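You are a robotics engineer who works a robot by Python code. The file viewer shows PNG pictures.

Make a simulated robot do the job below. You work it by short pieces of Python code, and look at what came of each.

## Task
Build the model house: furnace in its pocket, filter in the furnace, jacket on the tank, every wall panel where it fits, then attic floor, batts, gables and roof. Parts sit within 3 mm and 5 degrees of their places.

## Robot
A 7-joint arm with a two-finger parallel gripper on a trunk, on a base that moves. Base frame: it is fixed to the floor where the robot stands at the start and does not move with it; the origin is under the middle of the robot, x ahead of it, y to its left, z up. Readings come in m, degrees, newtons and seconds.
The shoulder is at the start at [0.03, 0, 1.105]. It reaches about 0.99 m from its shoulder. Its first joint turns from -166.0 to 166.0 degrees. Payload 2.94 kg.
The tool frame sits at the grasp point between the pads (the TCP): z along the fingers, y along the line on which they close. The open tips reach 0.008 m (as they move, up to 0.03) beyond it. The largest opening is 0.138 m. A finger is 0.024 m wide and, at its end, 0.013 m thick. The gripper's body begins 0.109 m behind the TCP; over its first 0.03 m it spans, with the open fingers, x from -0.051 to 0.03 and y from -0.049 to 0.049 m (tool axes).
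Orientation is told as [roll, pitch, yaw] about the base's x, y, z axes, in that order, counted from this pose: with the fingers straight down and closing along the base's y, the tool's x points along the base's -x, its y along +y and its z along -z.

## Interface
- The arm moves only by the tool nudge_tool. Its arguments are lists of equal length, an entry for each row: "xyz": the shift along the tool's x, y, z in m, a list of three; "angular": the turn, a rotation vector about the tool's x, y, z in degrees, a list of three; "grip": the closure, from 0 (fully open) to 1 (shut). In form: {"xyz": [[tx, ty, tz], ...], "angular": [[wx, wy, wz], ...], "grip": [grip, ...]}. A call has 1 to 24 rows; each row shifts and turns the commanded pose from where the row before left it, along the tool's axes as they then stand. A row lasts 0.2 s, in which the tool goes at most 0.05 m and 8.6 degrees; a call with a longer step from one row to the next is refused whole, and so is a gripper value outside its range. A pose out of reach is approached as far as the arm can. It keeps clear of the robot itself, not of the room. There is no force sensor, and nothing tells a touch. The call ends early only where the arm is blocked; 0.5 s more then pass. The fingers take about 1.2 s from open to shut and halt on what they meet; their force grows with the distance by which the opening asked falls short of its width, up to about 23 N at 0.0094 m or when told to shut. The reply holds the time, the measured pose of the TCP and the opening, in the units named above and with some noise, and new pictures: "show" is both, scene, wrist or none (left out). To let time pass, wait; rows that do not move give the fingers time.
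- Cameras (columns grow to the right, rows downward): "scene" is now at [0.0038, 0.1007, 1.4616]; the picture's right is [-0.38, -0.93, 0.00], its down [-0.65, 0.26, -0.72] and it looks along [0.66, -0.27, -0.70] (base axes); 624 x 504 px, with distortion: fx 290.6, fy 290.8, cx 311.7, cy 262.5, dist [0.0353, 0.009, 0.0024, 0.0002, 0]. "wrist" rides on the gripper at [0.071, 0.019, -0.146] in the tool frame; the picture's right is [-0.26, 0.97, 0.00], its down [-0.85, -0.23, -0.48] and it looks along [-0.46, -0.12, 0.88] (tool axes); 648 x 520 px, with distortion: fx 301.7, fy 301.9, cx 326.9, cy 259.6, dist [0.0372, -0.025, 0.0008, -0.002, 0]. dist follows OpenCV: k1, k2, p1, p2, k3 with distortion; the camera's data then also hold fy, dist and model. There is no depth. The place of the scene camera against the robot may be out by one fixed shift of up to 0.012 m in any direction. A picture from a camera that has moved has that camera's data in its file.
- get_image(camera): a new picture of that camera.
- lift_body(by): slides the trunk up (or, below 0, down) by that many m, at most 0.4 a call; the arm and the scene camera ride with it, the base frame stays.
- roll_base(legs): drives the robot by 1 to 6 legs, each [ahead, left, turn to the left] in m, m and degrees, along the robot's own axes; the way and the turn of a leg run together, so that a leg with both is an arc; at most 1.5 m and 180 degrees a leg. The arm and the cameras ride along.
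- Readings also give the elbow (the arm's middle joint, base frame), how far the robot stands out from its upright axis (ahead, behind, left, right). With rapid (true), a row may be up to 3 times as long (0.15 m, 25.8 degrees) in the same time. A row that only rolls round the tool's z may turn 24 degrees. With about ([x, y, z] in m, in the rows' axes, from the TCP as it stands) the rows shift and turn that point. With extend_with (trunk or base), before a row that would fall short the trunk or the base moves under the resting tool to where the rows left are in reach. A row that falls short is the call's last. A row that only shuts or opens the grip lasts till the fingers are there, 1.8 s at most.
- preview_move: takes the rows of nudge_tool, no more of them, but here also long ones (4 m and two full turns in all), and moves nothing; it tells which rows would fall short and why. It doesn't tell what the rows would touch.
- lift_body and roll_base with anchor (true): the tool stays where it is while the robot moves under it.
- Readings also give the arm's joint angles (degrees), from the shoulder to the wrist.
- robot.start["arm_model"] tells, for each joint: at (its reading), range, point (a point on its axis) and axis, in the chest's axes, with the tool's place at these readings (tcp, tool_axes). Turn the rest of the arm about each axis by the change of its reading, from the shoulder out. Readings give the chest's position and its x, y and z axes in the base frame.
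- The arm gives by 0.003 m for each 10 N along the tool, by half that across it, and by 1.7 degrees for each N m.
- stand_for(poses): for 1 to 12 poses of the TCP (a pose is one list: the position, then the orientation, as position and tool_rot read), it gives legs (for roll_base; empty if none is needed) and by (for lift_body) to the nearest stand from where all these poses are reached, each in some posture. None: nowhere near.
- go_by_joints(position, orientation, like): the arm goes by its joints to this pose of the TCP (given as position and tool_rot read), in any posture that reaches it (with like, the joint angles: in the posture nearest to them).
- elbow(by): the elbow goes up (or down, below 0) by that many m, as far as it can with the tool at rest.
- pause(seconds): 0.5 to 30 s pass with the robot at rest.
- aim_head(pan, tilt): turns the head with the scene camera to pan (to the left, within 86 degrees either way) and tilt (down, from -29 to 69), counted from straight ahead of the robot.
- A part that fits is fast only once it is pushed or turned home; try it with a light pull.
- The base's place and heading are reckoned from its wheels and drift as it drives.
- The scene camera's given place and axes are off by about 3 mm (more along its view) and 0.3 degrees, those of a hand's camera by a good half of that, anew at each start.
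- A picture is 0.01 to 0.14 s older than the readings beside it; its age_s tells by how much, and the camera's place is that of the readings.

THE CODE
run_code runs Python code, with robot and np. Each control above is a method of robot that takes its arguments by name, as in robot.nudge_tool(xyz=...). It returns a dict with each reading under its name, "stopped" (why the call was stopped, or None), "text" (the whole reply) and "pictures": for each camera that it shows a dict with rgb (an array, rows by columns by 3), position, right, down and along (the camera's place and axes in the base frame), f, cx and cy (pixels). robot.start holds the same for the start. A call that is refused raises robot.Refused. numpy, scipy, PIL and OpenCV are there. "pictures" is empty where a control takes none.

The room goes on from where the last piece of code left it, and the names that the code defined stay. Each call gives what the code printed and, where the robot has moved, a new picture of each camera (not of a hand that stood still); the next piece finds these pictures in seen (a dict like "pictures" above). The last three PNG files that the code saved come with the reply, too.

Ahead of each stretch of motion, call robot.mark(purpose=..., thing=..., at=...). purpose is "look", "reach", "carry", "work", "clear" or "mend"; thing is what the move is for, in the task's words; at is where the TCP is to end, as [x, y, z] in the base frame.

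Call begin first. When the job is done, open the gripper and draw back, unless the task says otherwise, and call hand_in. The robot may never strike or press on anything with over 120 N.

Request:
begin()

```text
The code runs in /workdir/runs/start0.
time_s: 0.0
position: [0.3891, -0.1666, 1.1828]
tool_rot: [0.0, 0.0, 0.0]
width: 0.1381
joint angles: [0.6, 1.8, -24.8, 95.5, 0.8, 82.9, -25.5]
elbow: [0.074, -0.0151, 1.4673]
trunk travel left (down, up): [-0.325, 0.129]
robot x, y, heading: [-0.0025, 0.0009, -0.2]
stands out: [0.44, 0.283, 0.283, 0.283]
chest position: [-0.0001, -0.0002, 1.1038]
chest axes: [[1.0, 0.0, 0.0], [0.0, 1.0, 0.0], [0.0, 0.0, 1.0]]
head pan, tilt: [-22.3, 44.2]
at 0 s; pictures: scene, wrist
```

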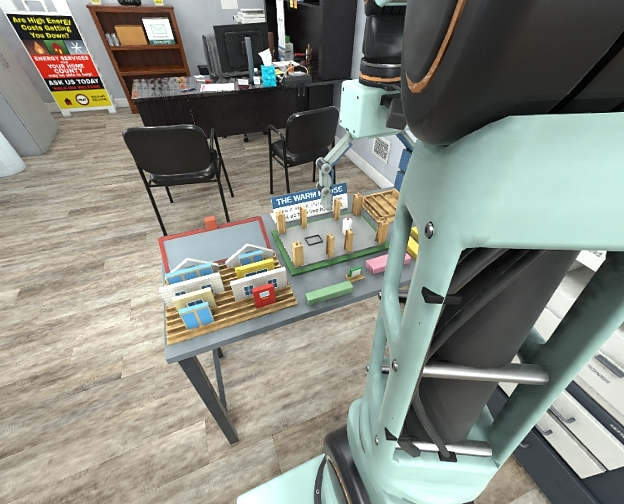

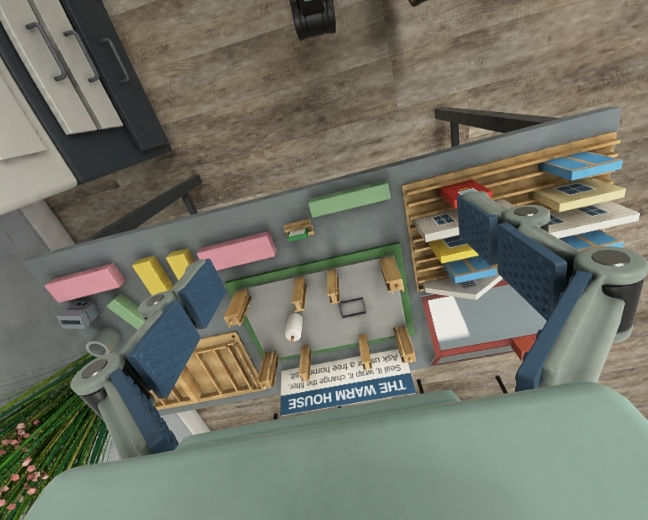

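```python
import numpy as np, cv2, json
from PIL import Image
print(robot.start.keys())
for k,v in robot.start.items():
    if k not in ('pictures',): print(k, v)
for k,p in robot.start['pictures'].items():
    print(k, {a:b for a,b in p.items() if a!='rgb'})
def save(img,name,box=None,s=3):
    if box is not None:
        x0,y0,x1,y1=box; img=img[y0:y1,x0:x1]
    im=cv2.resize(img,None,fx=s,fy=s,interpolation=cv2.INTER_CUBIC)
    Image.fromarray(im).save(name)
P=robot.start['pictures']
save(P['scene']['rgb'],'a.png',(150,170,430,370),5)
save(P['wrist']['rgb'],'b.png',(20,170,340,430),4)
save(P['wrist']['rgb'],'c.png',(280,100,648,430),4)
```

```text
dict_keys(['stopped', 'text', 'time_s', 'position', 'tool_rot', 'width', 'joint angles', 'elbow', 'trunk travel left (down, up)', 'robot x, y, heading', 'stands out', 'chest position', 'chest axes', 'head pan, tilt', 'pictures', 'arm_model'])
stopped None
text time_s: 0.0
position: [0.3891, -0.1666, 1.1828]
tool_rot: [0.0, 0.0, 0.0]
width: 0.1381
joint angles: [0.6, 1.8, -24.8, 95.5, 0.8, 82.9, -25.5]
elbow: [0.074, -0.0151, 1.4673]
trunk travel left (down, up): [-0.325, 0.129]
robot x, y, heading: [-0.0025, 0.0009, -0.2]
stands out: [0.44, 0.283, 0.283, 0.283]
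chest position: [-0.0001, -0.0002, 1.1038]
chest axes: [[1.0, 0.0, 0.0], [0.0, 1.0, 0.0], [0.0, 0.0, 1.0]]
head pan, tilt: [-22.3, 44.2]
time_s 0.0
position [0.3891, -0.1666, 1.1828]
tool_rot [0.0, 0.0, 0.0]
width 0.1381
joint angles [0.6, 1.8, -24.8, 95.5, 0.8, 82.9, -25.5]
elbow [0.074, -0.0151, 1.4673]
trunk travel left (down, up) [-0.325, 0.129]
robot x, y, heading [-0.0025, 0.0009, -0.2]
stands out [0.44, 0.283, 0.283, 0.283]
chest position [-0.0001, -0.0002, 1.1038]
chest axes [[1.0, 0.0, 0.0], [0.0, 1.0, 0.0], [0.0, 0.0, 1.0]]
head pan, tilt [-22.3, 44.2]
arm_model {'at': [0.6, 1.76, -24.85, 95.49, 0.76, 82.91, -25.54], 'range': [[-164.0, 164.0], [-84.0, 118.0], [-147.0, 147.0], [2.0, 147.0], [-164.0, 164.0], [-115.0, 115.0], [-172.0, 172.0]], 'point': [[0.03, 0.0, -0.14], [0.03, 0.0, 0.0], [0.0333, 0.0, 0.1079], [0.072, -0.0148, 0.3589], [0.1762, -0.0641, 0.379], [0.3894, -0.166, 0.3496], [0.3894, -0.1659, 0.2796]], 'axis': [[0.0, 0.0, -1.0], [0.0106, 0.9999, 0.0], [0.0308, -0.0003, 0.9995], [0.4296, 0.9029, -0.0129], [0.8954, -0.4278, -0.1234], [0.4311, 0.9023, 0.0002], [0.0, 0.0002, -1.0]], 'slides': [False, False, False, False, False, False, False], 'tcp': [0.3894, -0.1659, 0.0776], 'tool_axes': [[-1.0, 0.0, 0.0], [0.0, 1.0, 0.0002], [0.0, 0.0002, -1.0]]}
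scene {'position': array([0.0038, 0.1007, 1.4616]), 'right': array([-0.3787, -0.9255,  0.    ]), 'down': array([-0.6451,  0.264 , -0.717 ]), 'along': array([ 0.6636, -0.2716, -0.6971]), 'f': 290.6, 'cx': 311.7, 'cy': 262.5, 'fy': 290.8, 'dist': array([0.0353, 0.009 , 0.0024, 0.0002, 0.    ]), 'model': 'radial', 'age_s': 0.02}
wrist {'position': array([ 0.3185, -0.1462,  1.328 ]), 'right': array([ 2.621e-01,  9.651e-01, -2.000e-04]), 'down': array([ 0.8487, -0.2304,  0.4761]), 'along': array([ 0.4593, -0.1251, -0.8794]), 'f': 301.7, 'cx': 326.9, 'cy': 259.6, 'fy': 301.9, 'dist': array([ 0.0372, -0.025 ,  0.0008, -0.002 ,  0.    ]), 'model': 'radial', 'age_s': 0.043}
at 0 s; pictures: a.png, b.png, c.png
```

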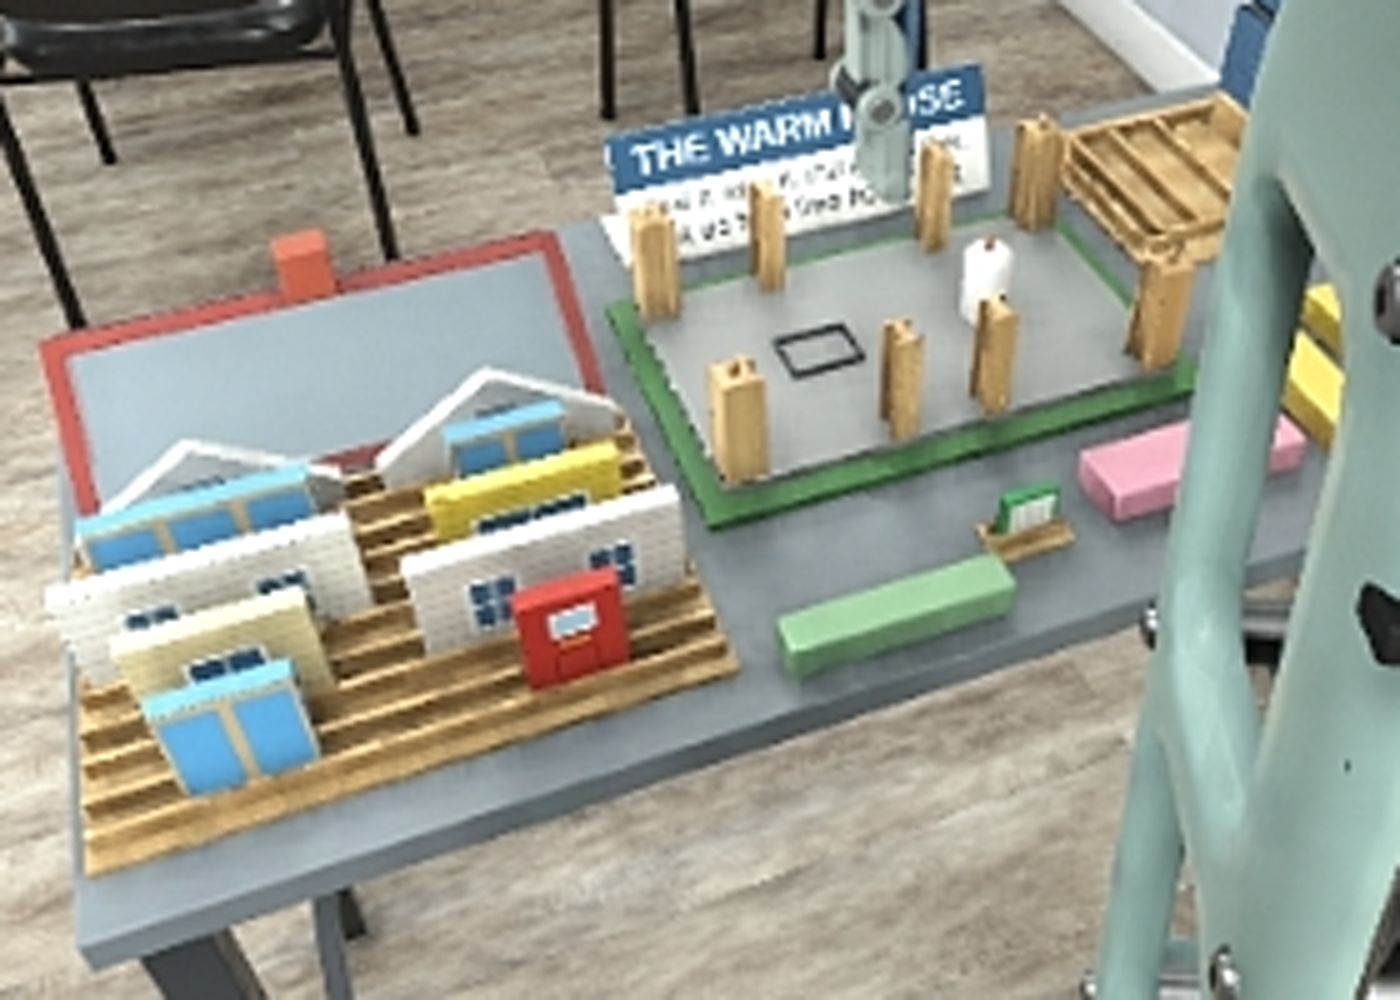

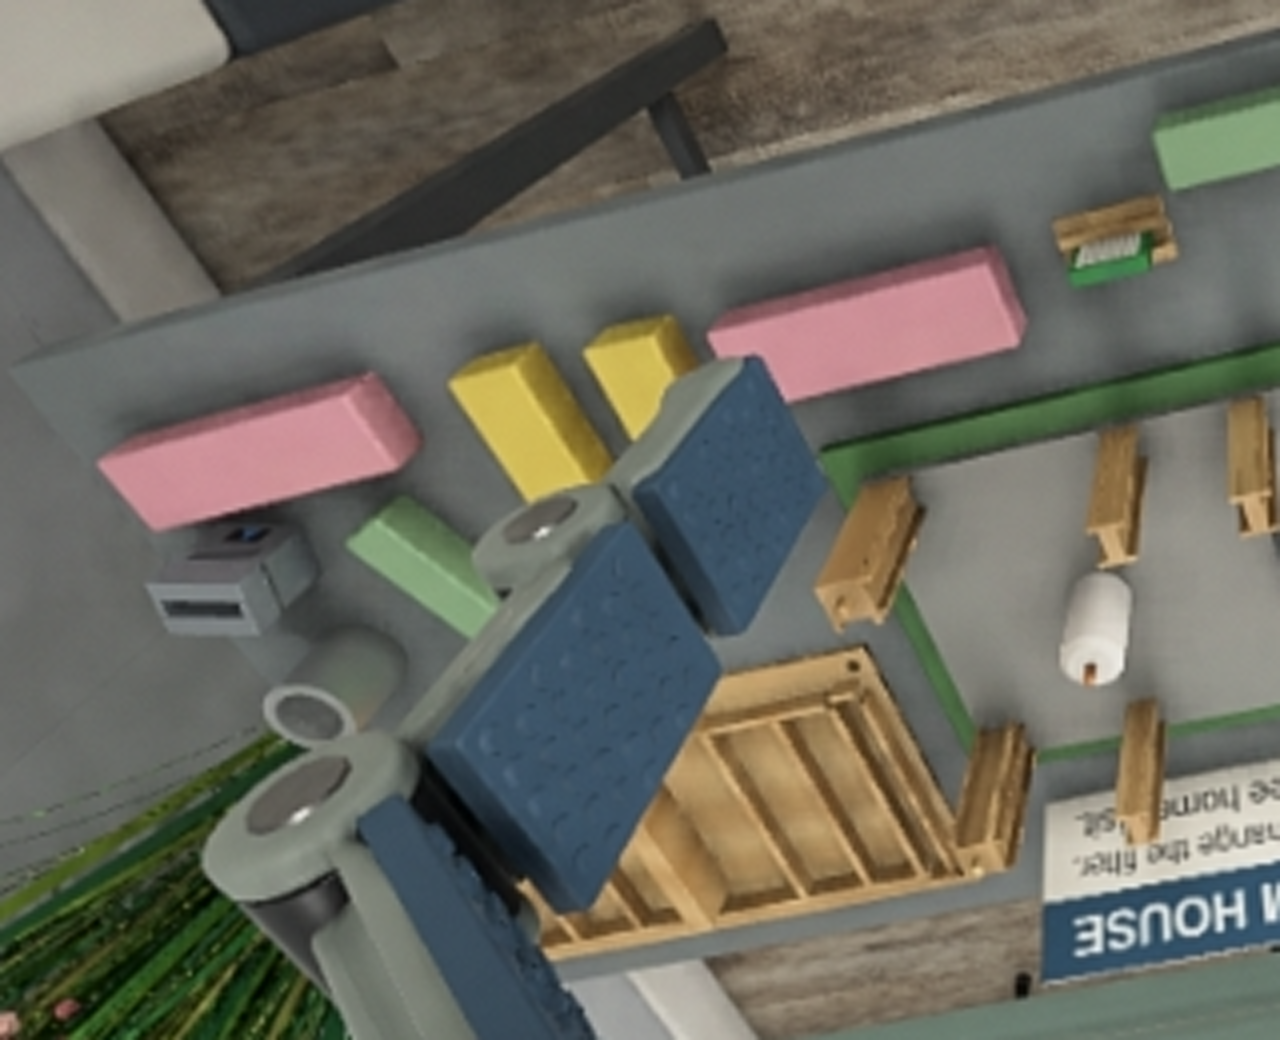

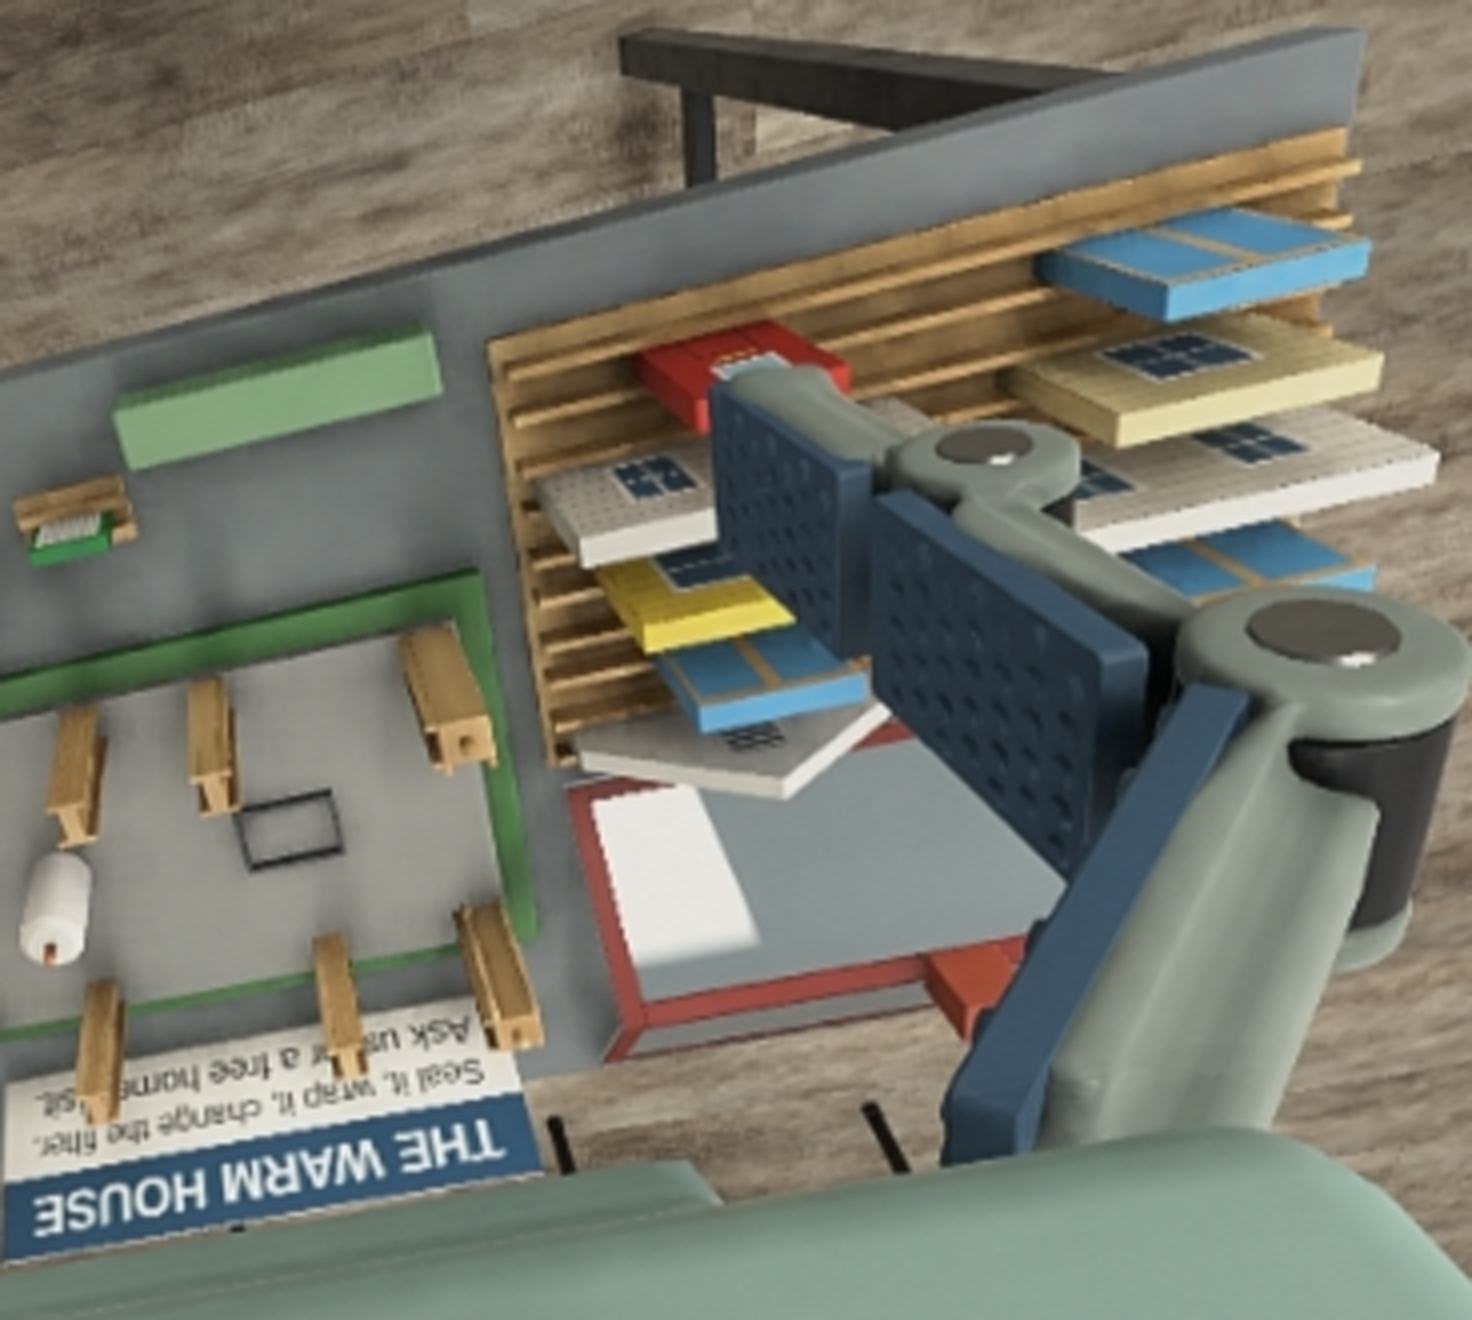

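```python
from scipy.spatial.transform import Rotation as Rot
from scipy.optimize import least_squares
import time, pickle
def Kmat(c): return np.array([[c['f'],0,c['cx']],[0,c['fy'],c['cy']],[0,0,1.]])
def camR(c):
    M=np.array([c['right'],c['down'],c['along']],float)
    U,S,Vt=np.linalg.svd(M); return U@Vt
def proj(c,X):
    X=np.asarray(X,float); sh=X.shape[:-1]; X=X.reshape(-1,3)
    Y=(X-c['position'])@camR(c).T
    x=Y[:,0]/Y[:,2]; y=Y[:,1]/Y[:,2]
    k1,k2,p1,p2,k3=c['dist']; r2=x*x+y*y
    rad=1+k1*r2+k2*r2*r2+k3*r2**3
    xd=x*rad+2*p1*x*y+p2*(r2+2*x*x); yd=y*rad+p1*(r2+2*y*y)+2*p2*x*y
    return np.stack([c['f']*xd+c['cx'],c['fy']*yd+c['cy']],-1).reshape(sh+(2,))
def ray(c,uv):
    p=cv2.undistortPointsIter(np.array(uv,float).reshape(-1,1,2),Kmat(c),np.array(c['dist'],float),None,None,(3,50,1e-9)).reshape(-1,2)
    d=np.c_[p,np.ones(len(p))]@camR(c); d/=np.linalg.norm(d,axis=1)[:,None]
    return d[0] if np.ndim(uv)==1 else d
def onplane(c,uv,z,ax=2):
    d=ray(c,uv); o=np.array(c['position']); t=(z-o[ax])/d[...,ax]
    return o+d*np.asarray(t)[...,None]
def tri(obs):
    A=np.zeros((3,3));b=np.zeros(3)
    for c,uv in obs:
        d=ray(c,uv);M=np.eye(3)-np.outer(d,d);A+=M;b+=M@c['position']
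    X=np.linalg.solve(A,b)
    return X,[np.round(proj(c,X)-np.array(uv),1).tolist() for c,uv in obs]
def grab(cam,n=6):
    ps=[robot.get_image(camera=cam)['pictures'][cam] for i in range(n)]
    c=dict(ps[-1]); c['rgb']=np.mean([p['rgb'].astype(float) for p in ps],0).round().astype(np.uint8)
    for k in ('position','right','down','along'): c[k]=np.mean([p[k] for p in ps],0)
    c['spread']=np.std([p['position'] for p in ps],0)
    return c
def zoom(c,name,box,s=6,pts=None,lines=None,grid=10,gain=None):
    img=c['rgb'] if isinstance(c,dict) else c
    x0,y0,x1,y1=[int(v) for v in box]
    x0=max(x0,0);y0=max(y0,0);x1=min(x1,img.shape[1]);y1=min(y1,img.shape[0])
    im=cv2.resize(np.ascontiguousarray(img[y0:y1,x0:x1]),None,fx=s,fy=s,interpolation=cv2.INTER_CUBIC)
    if gain: im=(255*(im/255.)**gain).astype(np.uint8)
    f=lambda u,v:(int(round(((u-x0+.5)*s-.5)*16)),int(round(((v-y0+.5)*s-.5)*16)))
    if grid:
        for u in range((x0//grid+1)*grid,x1,grid):
            X=f(u,0)[0]//16; cv2.line(im,(X,0),(X,8),(255,255,0),1); cv2.putText(im,str(u),(X-12,20),0,0.4,(255,255,0),1)
        for v in range((y0//grid+1)*grid,y1,grid):
            Y=f(0,v)[1]//16; cv2.line(im,(0,Y),(8,Y),(255,255,0),1); cv2.putText(im,str(v),(10,Y+4),0,0.4,(255,255,0),1)
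        for u in range((x0//grid+1)*grid,x1,grid):
            for v in range((y0//grid+1)*grid,y1,grid):
                X,Y=f(u,v); cv2.circle(im,(X//16,Y//16),1,(0,255,255),-1)
    if pts is not None:
        for u,v in pts: cv2.circle(im,f(u,v),3*16,(255,0,255),1,cv2.LINE_AA,4)
    if lines is not None:
        for L in lines:
            for a,b in zip(L[:-1],L[1:]):
                if max(np.abs(a).max(),np.abs(b).max())<5000: cv2.line(im,f(*a),f(*b),(255,0,255),1,cv2.LINE_AA,4)
    Image.fromarray(im).save(name); return im
t=time.time()
S0=grab('scene',8); W0=grab('wrist',8)
print(time.time()-t, S0['spread'],W0['spread'],S0['position'],W0['position'])
r=robot.get_image(camera='wrist'); print(r['text'])
zoom(S0,'a.png',(260,175,420,315),8)
zoom(W0,'b.png',(210,170,430,400),6)
```

```text
13.324005603790283 [4.33680869e-19 0.00000000e+00 2.22044605e-16] [0. 0. 0.] [0.0038 0.1007 1.4616] [ 0.3185 -0.1462  1.328 ]
taken
at 0 s; pictures: a.png, b.png
```

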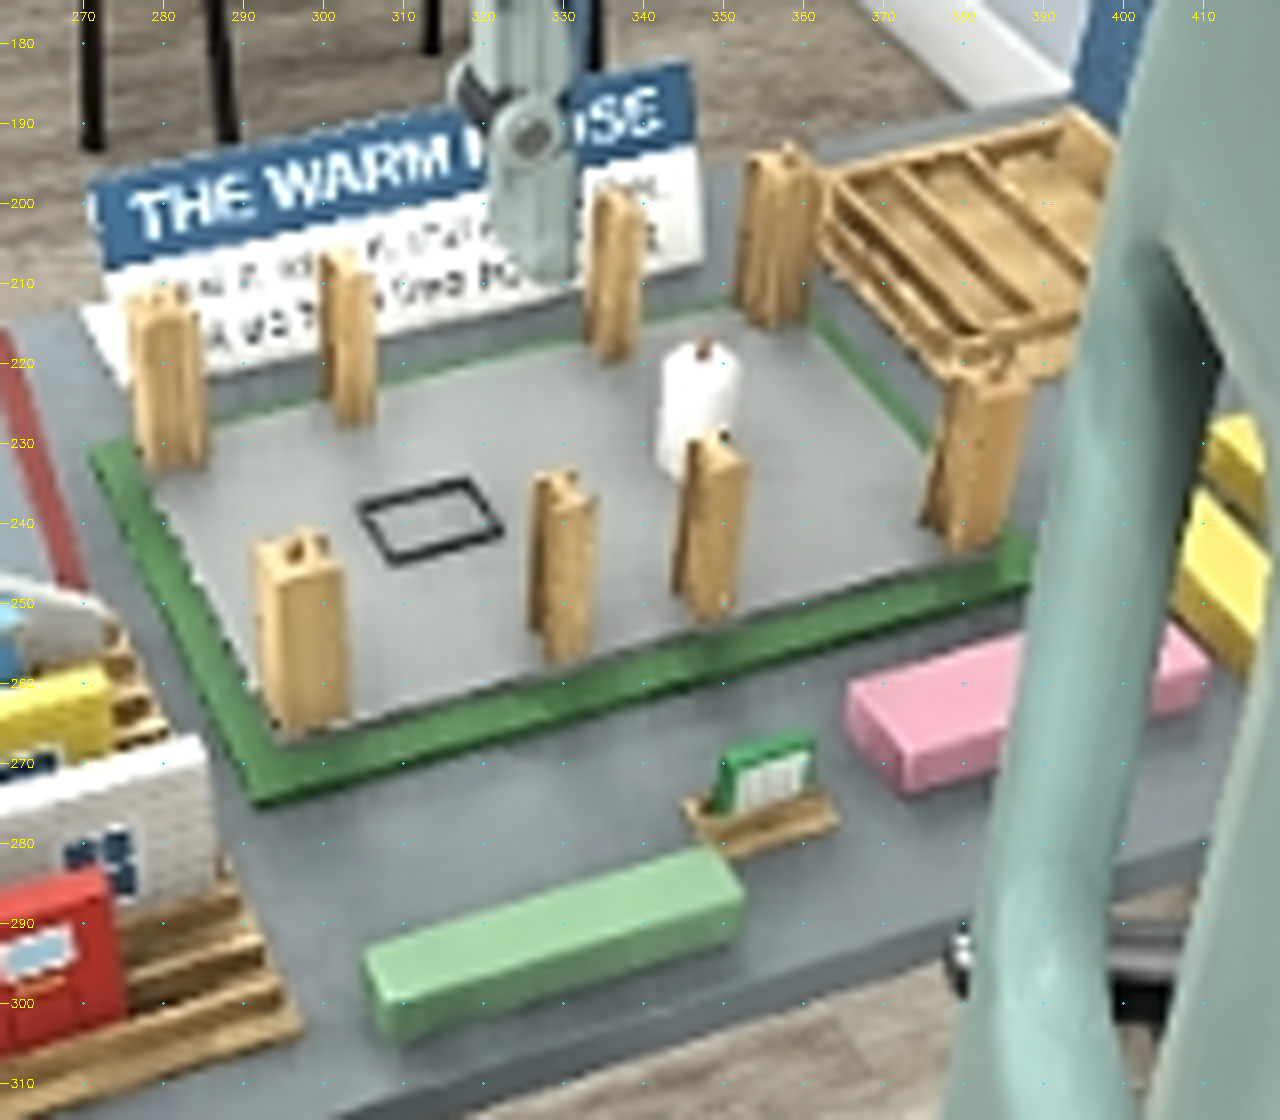

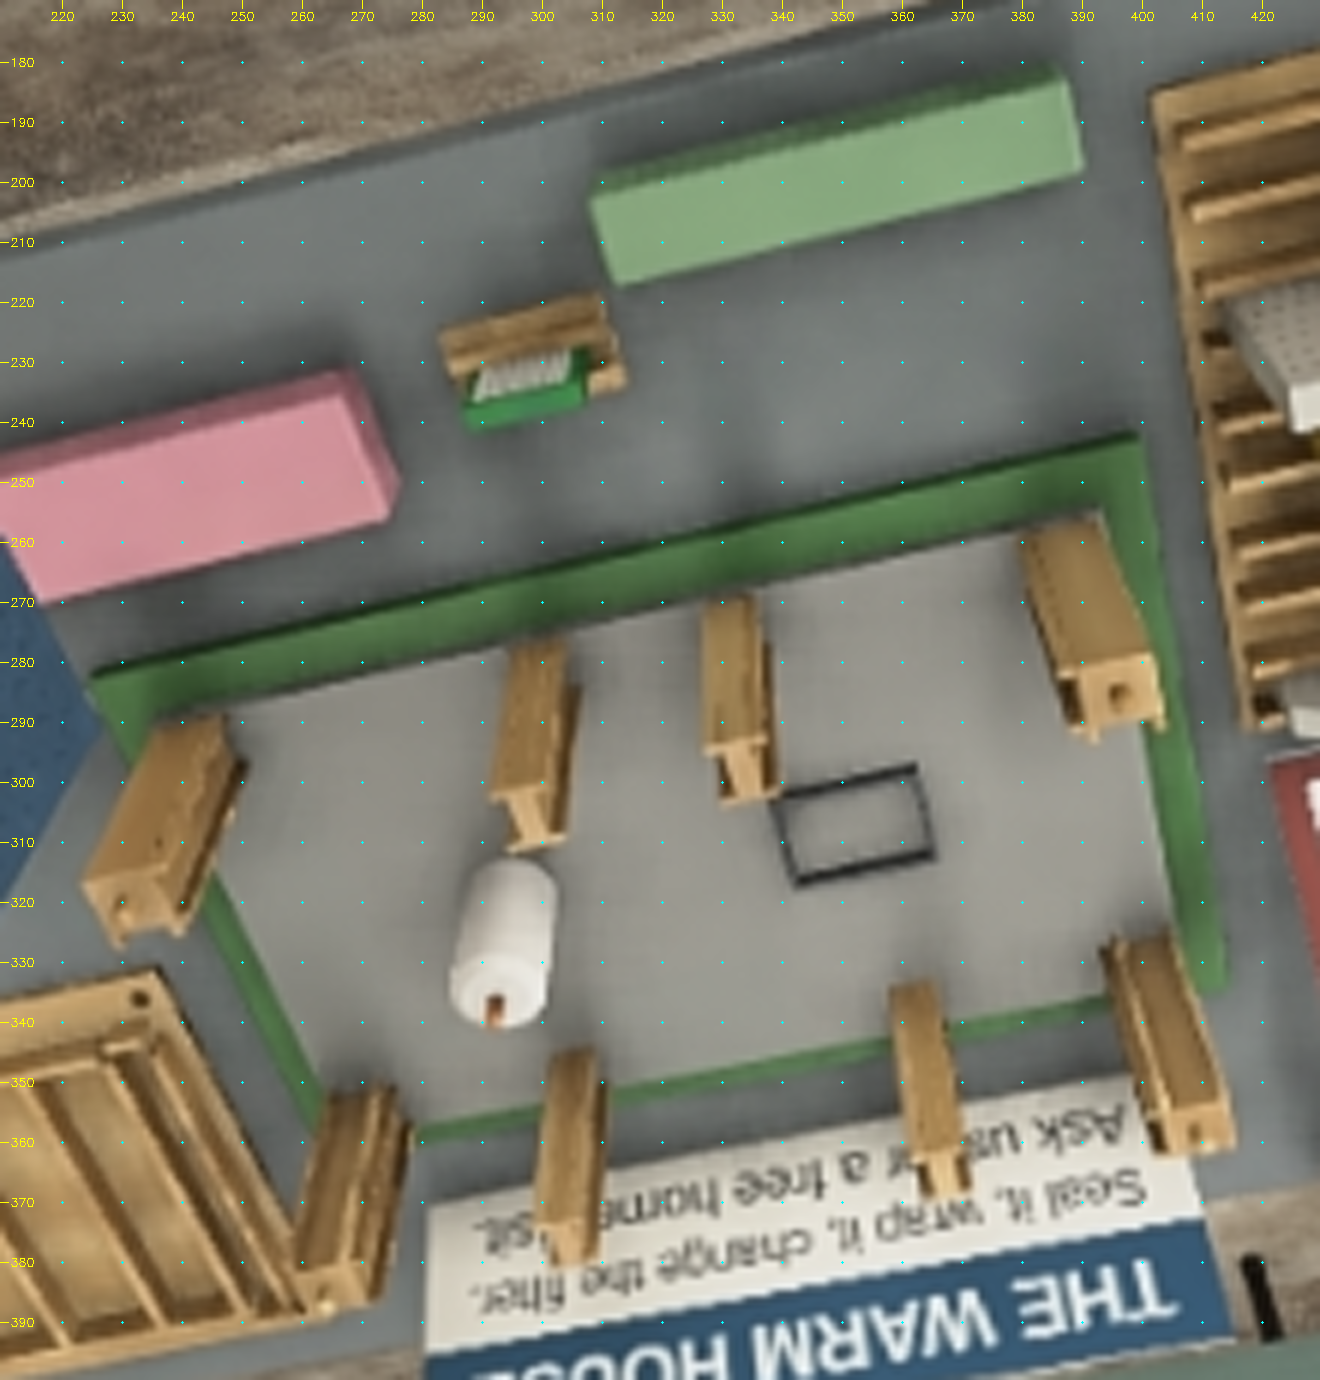

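```python
def zp(px,py,box,s): return (box[0]+(px+.5)/s-.5, box[1]+(py+.5)/s-.5)
sa=lambda x,y:zp(x,y,(260,175),8); wb=lambda x,y:zp(x,y,(210,170),6)
pairs={'pocketFL':(sa(393,563),wb(916,765)),'pocketFR':(sa(503,534),wb(772,797)),'pocketBL':(sa(358,504),wb(935,858)),'pocketBR':(sa(468,480),wb(797,886)),
'greenFL':(sa(252,800),wb(1138,440)),'greenBL':(sa(88,452),wb(1228,988)),'battTopFL':(sa(385,998),wb(1064,80)),'battTopBL':(sa(362,952),wb(1084,168)),'battTopBR':(sa(712,843),wb(618,286)),
'tanktip':(sa(704,342),wb(493,1020)),'postFLtop':(sa(275,568),wb(1150,655)),'filterTop':(sa(728,768),wb(586,390))}
for k,(a,b) in pairs.items(): print(k,*tri([(S0,a),(W0,b)]))
def ortho(c,z,xr,yr,res=0.001):
    # x up, y left
    xs=np.arange(xr[1],xr[0],-res); ys=np.arange(yr[1],yr[0],-res)
    X=np.stack(np.broadcast_arrays(xs[:,None],ys[None,:],z),-1)
    uv=proj(c,X).astype(np.float32)
    return cv2.remap(c['rgb'],uv[...,0],uv[...,1],cv2.INTER_CUBIC)
def orthosave(c,z,xr,yr,name,res=0.001,g=0.05,segs=None):
    im=ortho(c,z,xr,yr,res).copy()
    for x in np.arange(np.ceil(xr[0]/g)*g,xr[1],g):
        r=int(round((xr[1]-x)/res)); cv2.putText(im,'%.3f'%x,(2,r+4),0,.4,(255,255,0),1)
        for y in np.arange(np.ceil(yr[0]/g)*g,yr[1],g):
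            cc=int(round((yr[1]-y)/res)); cv2.drawMarker(im,(cc,r),(0,255,255),0,5,1)
    for y in np.arange(np.ceil(yr[0]/g)*g,yr[1],g):
        cc=int(round((yr[1]-y)/res)); cv2.putText(im,'%.3f'%y,(cc-20,12),0,.4,(255,255,0),1)
    if name: Image.fromarray(im).save(name)
    return im
```

```text
pocketFL [ 0.68266774 -0.16900323  0.83023899] [[0.7, 0.5], [1.2, 1.0]]
pocketFR [ 0.68242088 -0.21876822  0.8305249 ] [[0.8, 0.5], [1.2, 0.9]]
pocketBL [ 0.72535612 -0.17057519  0.82810542] [[0.9, 0.7], [1.4, 1.3]]
pocketBR [ 0.72326483 -0.22011942  0.8286228 ] [[0.7, 0.5], [1.1, 0.9]]
greenFL [ 0.5927914  -0.0756214   0.81204432] [[1.1, 0.7], [1.8, 1.3]]
greenBL [ 0.82968769 -0.07857082  0.80800532] [[0.6, 0.6], [0.9, 1.1]]
battTopFL [ 0.46774953 -0.08138003  0.83452029] [[1.4, 0.7], [2.2, 1.3]]
battTopBL [ 0.49320518 -0.08110672  0.83169769] [[0.8, 0.4], [1.2, 0.8]]
battTopBR [ 0.490835   -0.21671775  0.83500351] [[0.7, 0.2], [1.1, 0.5]]
tanktip [ 0.70086984 -0.31743885  0.88978936] [[0.8, 0.4], [1.4, 0.9]]
postFLtop [ 0.60706528 -0.09495498  0.9106333 ] [[1.3, 1.0], [2.3, 2.0]]
filterTop [ 0.51507281 -0.23403978  0.84461918] [[0.4, 0.1], [0.7, 0.3]]
at 0 s; pictures: none, as the robot has not moved
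```

```python
orthosave(W0,0.825,(0.38,0.95),(-0.9,0.35),'a.png',0.0008)
orthosave(S0,0.825,(0.38,0.95),(-0.6,0.35),'b.png',0.0008)
zoom(S0,'c.png',(155,210,305,365),8)
for uv in [(167,362),(312,313)]: print(onplane(S0,uv,0.808))
print(onplane(W0,[(23,262),(620,108)],0.808))
```

```text
[0.44443851 0.28969921 0.808     ]
[ 0.44264166 -0.0797715   0.808     ]
[[ 0.44085695 -0.78813608  0.808     ]
 [ 0.45259928  0.28458463  0.808     ]]
at 0 s; pictures: a.png, b.png, c.png
```

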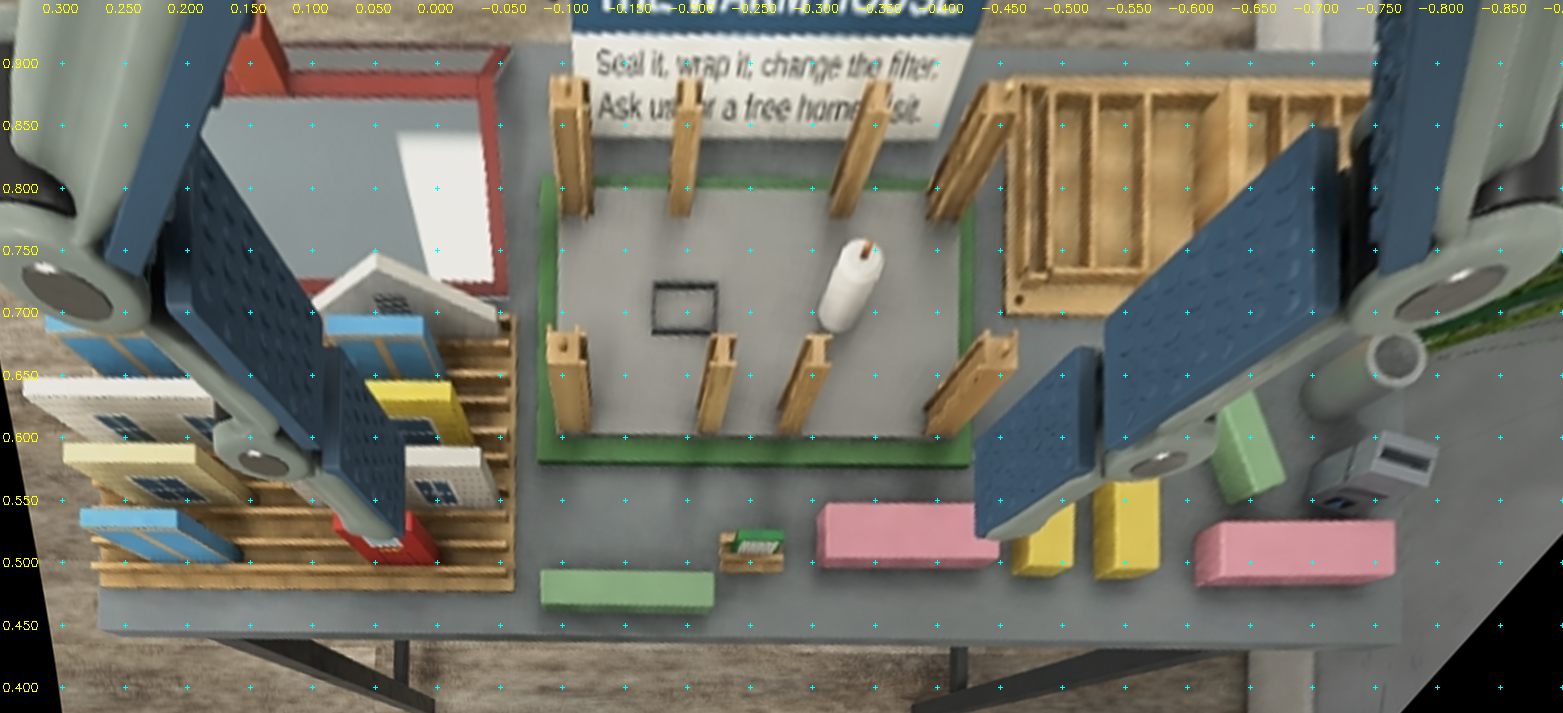

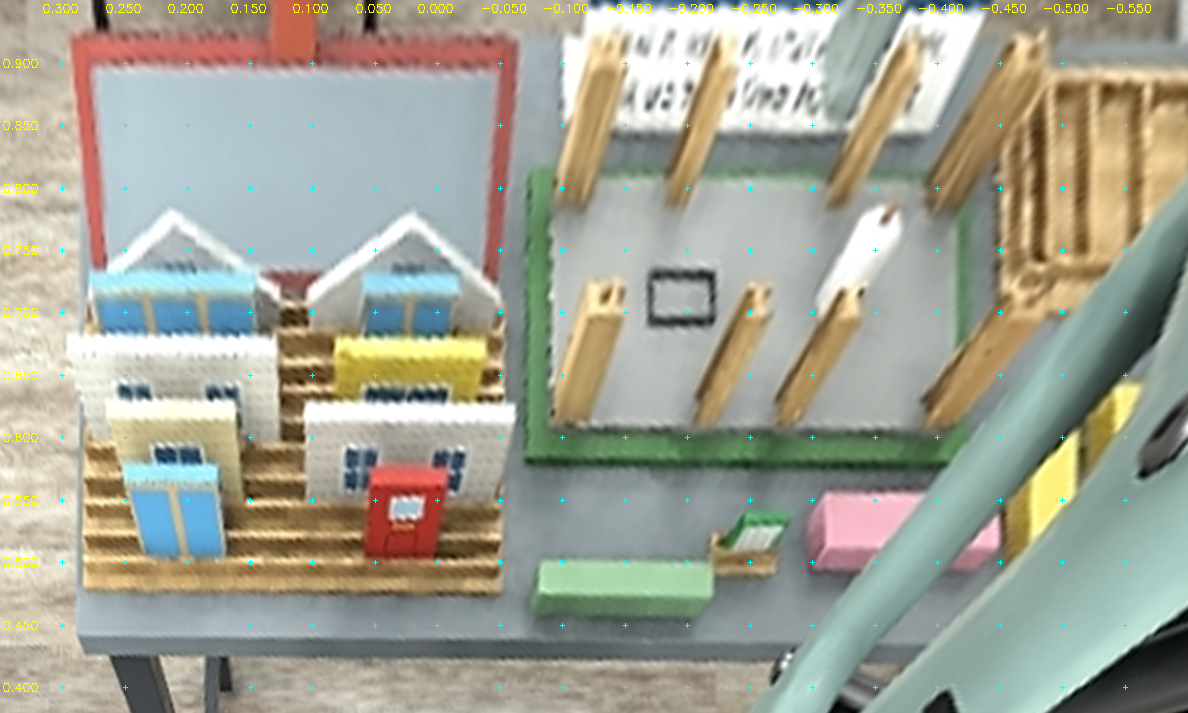

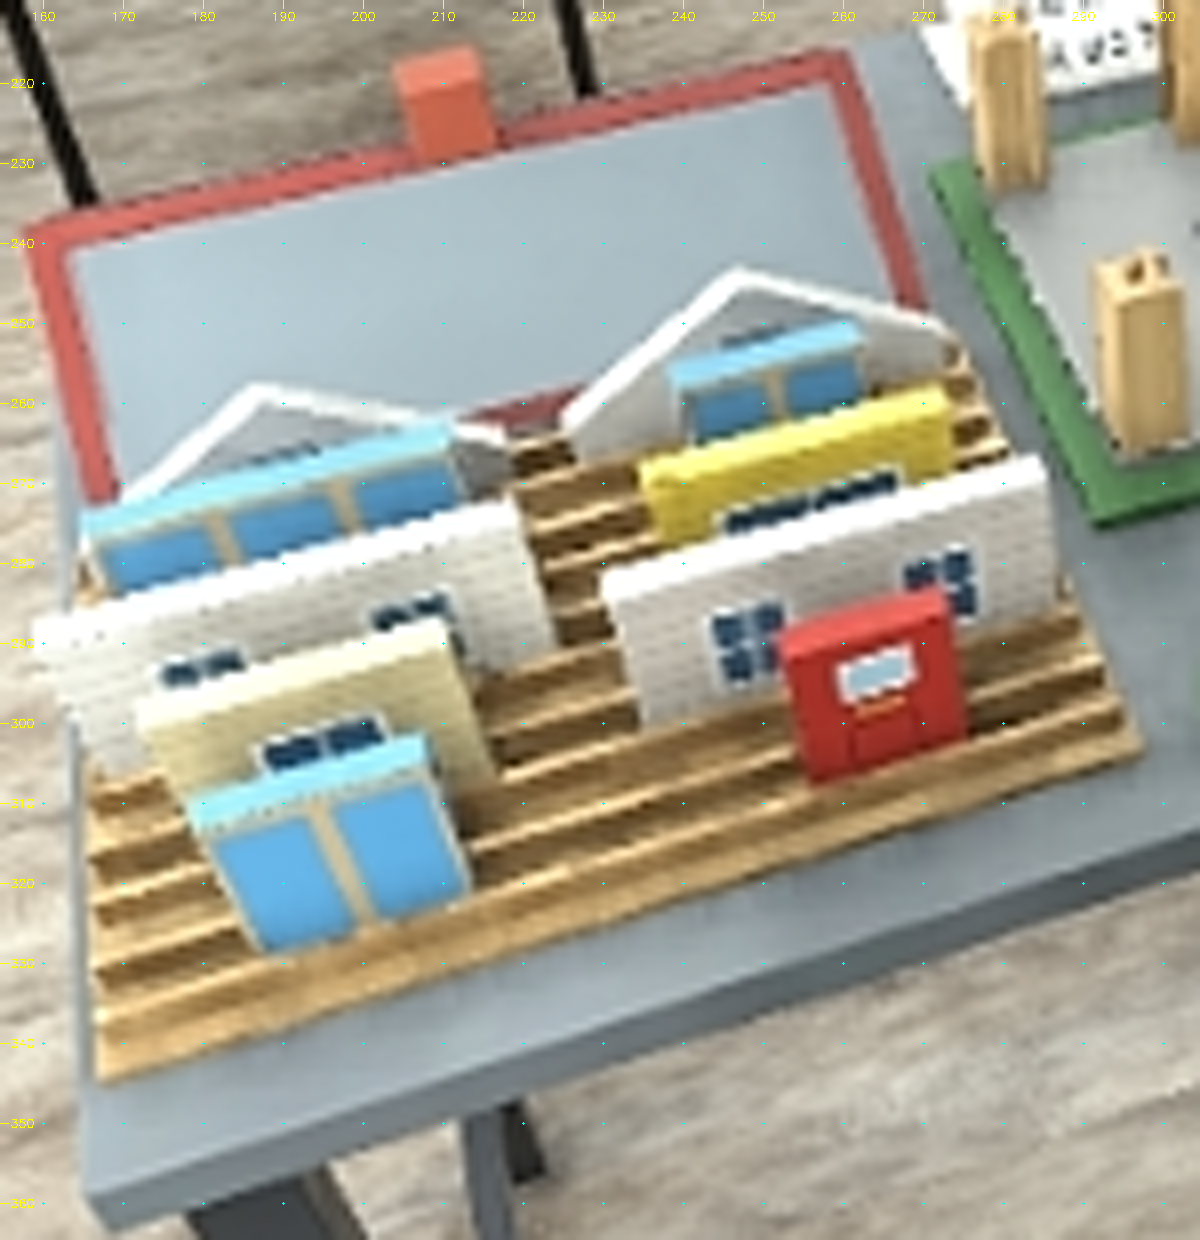

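```python
zoom(W0,'a.png',(0,0,648,300),2,grid=50)
zoom(S0,'b.png',(140,250,624,504),3,grid=50)
print('legL',onplane(W0,(437,112),0.0),onplane(S0,(235,442),0.0))
print('legR',onplane(W0,(198,178),0.0))
print('cab',onplane(W0,[(170,150),(115,5)],0.0),onplane(S0,[(490,425),(560,500)],0.0))
poses=[[0.56,-0.72,0.87,0,0,-20],[0.62,-0.70,0.88,0,0,0],[0.79,-0.61,0.86,0,0,0],[0.82,0.11,0.92,0,0,0],[0.68,0.19,0.88,0,0,90],[0.51,0.19,0.9,0,0,90],[0.785,-0.365,1.03,0,0,90],[0.785,-0.15,1.03,0,0,90],[0.48,-0.15,0.85,0,0,90],[0.51,-0.25,0.86,0,0,90],[0.7,-0.255,1.1,0,0,0]]
r=robot.stand_for(poses=poses); print(r['text'])
am=robot.start['arm_model']
pt=np.array(am['point']);ax=np.array(am['axis'])
print(np.linalg.norm(pt[3]-pt[1]),np.linalg.norm(pt[5]-pt[3]),np.linalg.norm(np.array(am['tcp'])-pt[5]))
```

```text
legL [0.48900282 0.25660016 0.        ] [0.48455447 0.26568436 0.        ]
legR [ 0.47806301 -0.76792638  0.        ]
cab [[ 0.34408884 -0.82576117  0.        ]
 [-0.12998862 -0.77123147  0.        ]] [[ 0.12329591 -0.81536942  0.        ]
 [-0.15545127 -0.85356052  0.        ]]
legs: [[0.3, -0.225, 0.0]]
by: -0.2
0.3616521118423063 0.35169687232046865 0.2720000183823523
at 0 s; pictures: scene, wrist, a.png, b.png
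```

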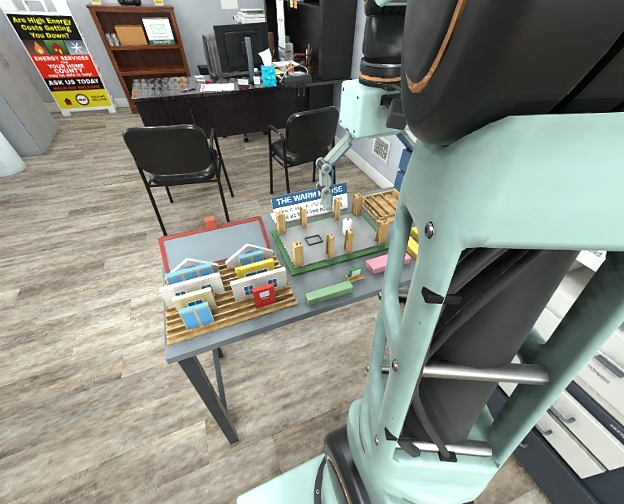

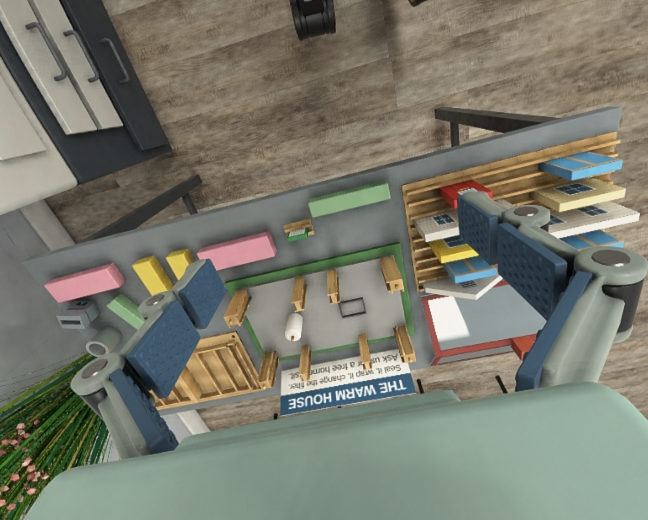

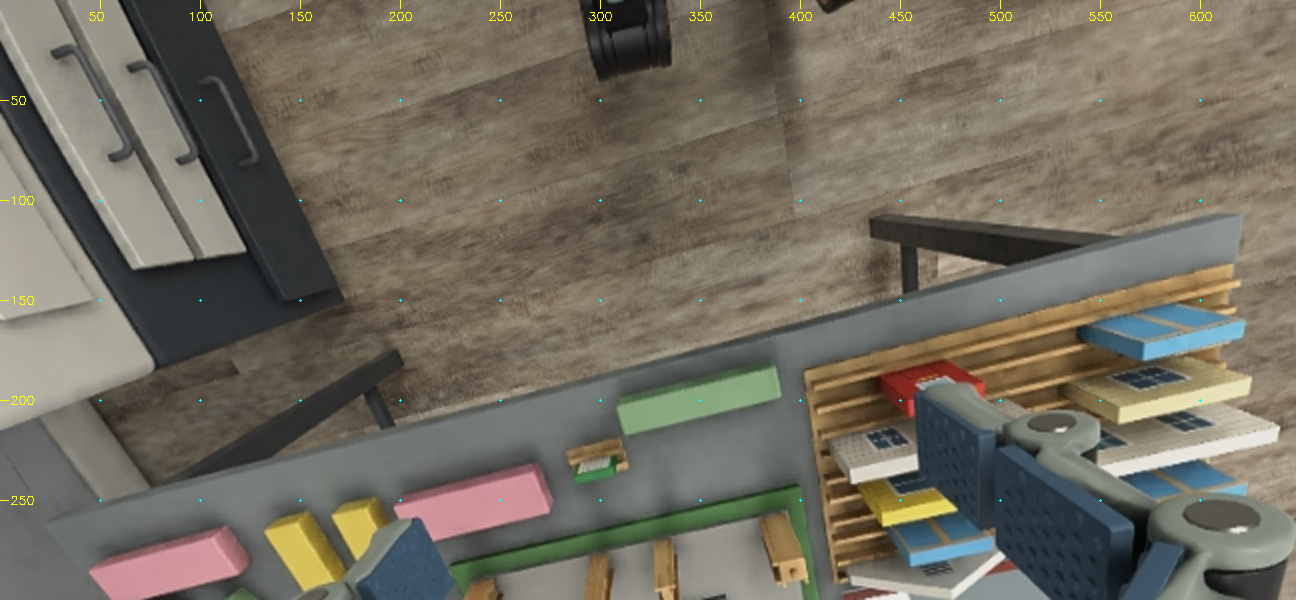

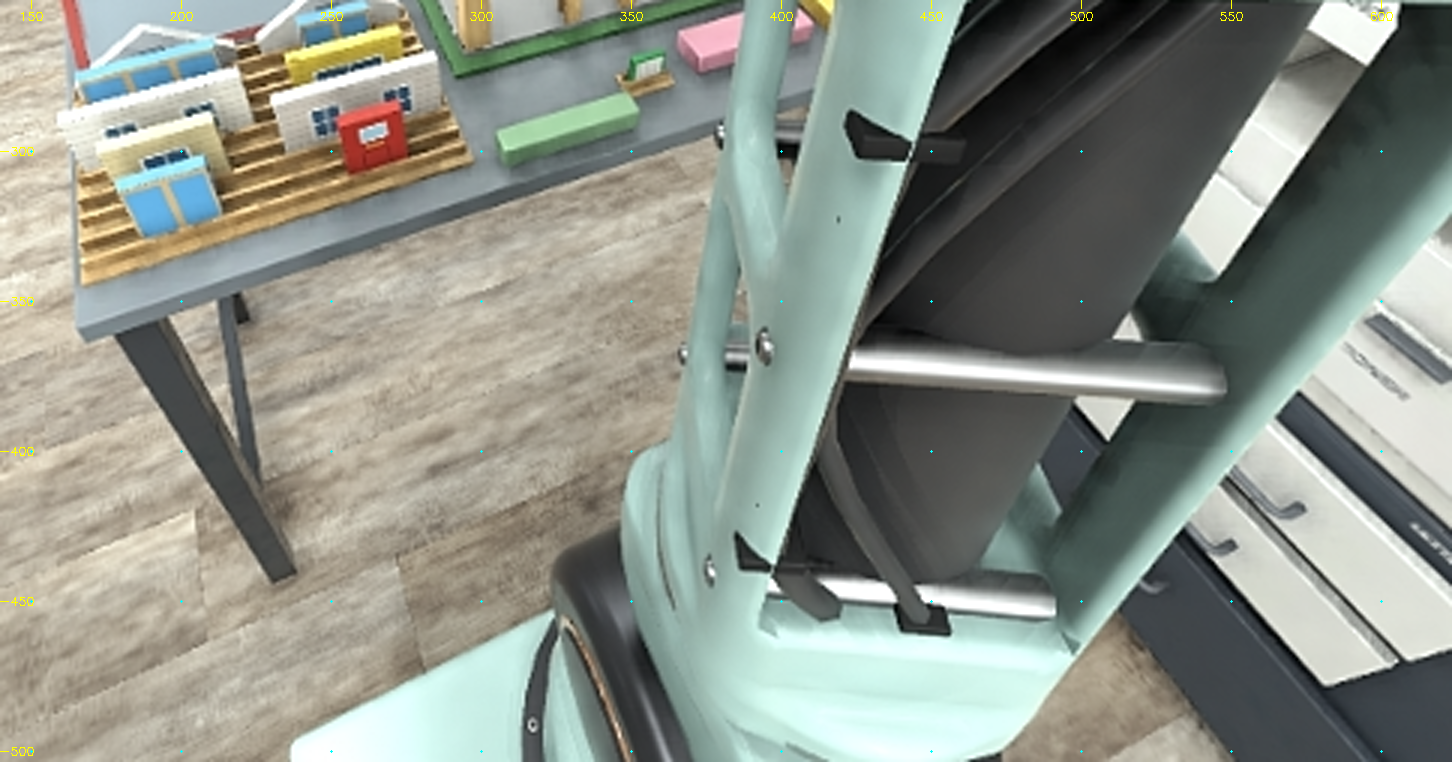

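```python
for z in (0.965,0.9,0.8,0.3): print(z,onplane(S0,[(237,497),(322,455)],z))
print('wheel',onplane(W0,[(300,38),(335,33)],0.07))
q0=np.radians(am['at']); rng=np.array(am['range'])
T0=np.eye(4);T0[:3,:3]=np.array(am['tool_axes']).T;T0[:3,3]=am['tcp']
def fk(qd,allp=False):
    T=np.eye(4);P=[]
    for i in range(7):
        P.append(T[:3,:3]@pt[i]+T[:3,3])
        R=Rot.from_rotvec(ax[i]/np.linalg.norm(ax[i])*(np.radians(qd[i])-q0[i])).as_matrix()
        A=np.eye(4);A[:3,:3]=R;A[:3,3]=pt[i]-R@pt[i];T=T@A
    return (T@T0,np.array(P)) if allp else T@T0
R0=np.diag([-1.,1,-1])
def Rof(rpy): return Rot.from_euler('xyz',rpy,degrees=True).as_matrix()@R0
def rpyof(R): return Rot.from_matrix(R@R0.T).as_euler('xyz',degrees=True)
def ik(p,rpy,chest,qi=None):
    qi=np.array(am['at']) if qi is None else np.array(qi)
    Rt=Rof(rpy)
    def f(q):
        T=fk(q); return np.r_[(T[:3,3]+chest-p)*1000,Rot.from_matrix(T[:3,:3]@Rt.T).as_rotvec()*300,q[2]*0.003]
    s=least_squares(f,np.clip(qi,rng[:,0]+1,rng[:,1]-1),bounds=(rng[:,0],rng[:,1]))
    return s.x,np.linalg.norm(s.fun[:6])
for bx in (0.2,0.25):
  print(bx)
  for p in poses:
    q,e=ik(np.array(p[:3]),p[3:],np.array([bx,-0.245,1.104]))
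    print(p,np.round(q),round(e,1))
```

```text
0.965 [[0.10443689 0.16599521 0.965     ]
 [0.10306799 0.04405636 0.965     ]]
0.9 [[0.11760926 0.17454171 0.9       ]
 [0.11606118 0.03664227 0.9       ]]
0.8 [[0.13787444 0.18769016 0.8       ]
 [0.1360507  0.02523598 0.8       ]]
0.3 [[ 0.23920034  0.25343242  0.3       ]
 [ 0.23599833 -0.03179548  0.3       ]]
wheel [[ 0.13421678 -0.18914764  0.07      ]
 [ 0.15169712 -0.07203393  0.07      ]]
0.2
[0.56, -0.72, 0.87, 0, 0, -20] [ 55.  46.  -0.  82.   0.  52. -35.] 0.0
[0.62, -0.7, 0.88, 0, 0, 0] [ 49.  48.  -0.  76.   0.  56. -49.] 0.0
[0.79, -0.61, 0.86, 0, 0, 0] [ 33.  62.  -0.  52.   0.  66. -33.] 0.0
[0.82, 0.11, 0.92, 0, 0, 0] [-31.  64.   0.  38.   0.  78.  31.] 0.0
[0.68, 0.19, 0.88, 0, 0, 90] [-44.  52.   0.  68.   0.  60. -46.] 0.0
[0.51, 0.19, 0.9, 0, 0, 90] [-57.  35.   0.  97.   0.  48. -33.] 0.0
[0.785, -0.365, 1.03, 0, 0, 90] [  12.   33.   -0.   76.    0.   71. -102.] 0.0
[0.785, -0.15, 1.03, 0, 0, 90] [-10.  33.   0.  77.   0.  70. -80.] 0.0
[0.48, -0.15, 0.85, 0, 0, 90] [-21.  15.   0. 147.  -0.  18. -69.] 0.0
[0.51, -0.25, 0.86, 0, 0, 90] [  1.  14.   0. 145.  -0.  21. -91.] 0.0
[0.7, -0.255, 1.1, 0, 0, 0] [ 1. 15. -0. 92.  0. 73. -1.] 0.0
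0.25
[0.56, -0.72, 0.87, 0, 0, -20] [ 59.  42.  -0.  89.   0.  48. -39.] 0.0
[0.62, -0.7, 0.88, 0, 0, 0] [ 53.  43.  -0.  85.   0.  52. -53.] 0.0
[0.79, -0.61, 0.86, 0, 0, 0] [ 36.  54.  -0.  68.   0.  58. -36.] 0.0
[0.82, 0.11, 0.92, 0, 0, 0] [-33.  53.  -0.  59.   0.  68.  33.] 0.0
[0.68, 0.19, 0.88, 0, 0, 90] [-47.  47.   0.  79.   0.  55. -43.] 0.0
[0.51, 0.19, 0.9, 0, 0, 90] [-62.  32.   0. 103.   0.  46. -28.] 0.0
[0.785, -0.365, 1.03, 0, 0, 90] [  13.   25.    0.   89.    0.   66. -103.] 0.0
[0.785, -0.15, 1.03, 0, 0, 90] [-11.  25.   0.  90.   0.  65. -79.] 0.0
[0.48, -0.15, 0.85, 0, 0, 90] [-30.  15.  -5. 147.   3.  23. -67.] 33.7
[0.51, -0.25, 0.86, 0, 0, 90] [-10.  12. -12. 147.   6.  24. -97.] 26.6
[0.7, -0.255, 1.1, 0, 0, 0] [  1.   7.  -0. 102.   0.  70.  -1.] 0.0
at 0 s; pictures: none, as the robot has not moved
```

```python
robot.mark(purpose="reach",thing="furnace",at=[0.58,-0.437,1.18])
r=robot.roll_base(legs=[[0.19,-0.27,0]]); print(r['text'])
S1=grab('scene',4); W1=grab('wrist',4)
zoom(W1,'a.png',(0,0,648,520),2,grid=50)
orthosave(W1,0.825,(0.38,0.95),(-0.9,0.35),'b.png',0.0008)
```

```text
time_s: 3.0
position: [0.5746, -0.4399, 1.1827]
tool_rot: [0.0, 0.0, 0.0]
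width: 0.1381
joint angles: [0.6, 1.8, -24.9, 95.5, 0.8, 82.9, -25.6]
elbow: [0.2584, -0.2898, 1.4655]
trunk travel left (down, up): [-0.325, 0.129]
robot x, y, heading: [0.1839, -0.2754, 0.1]
stands out: [0.44, 0.283, 0.283, 0.283]
chest position: [0.1853, -0.2727, 1.1053]
chest axes: [[1.0, -0.0005, 0.0], [0.0005, 1.0, -0.0002], [0.0, 0.0002, 1.0]]
head pan, tilt: [-22.3, 44.2]
at 3 s; pictures: scene, wrist, a.png, b.png
```

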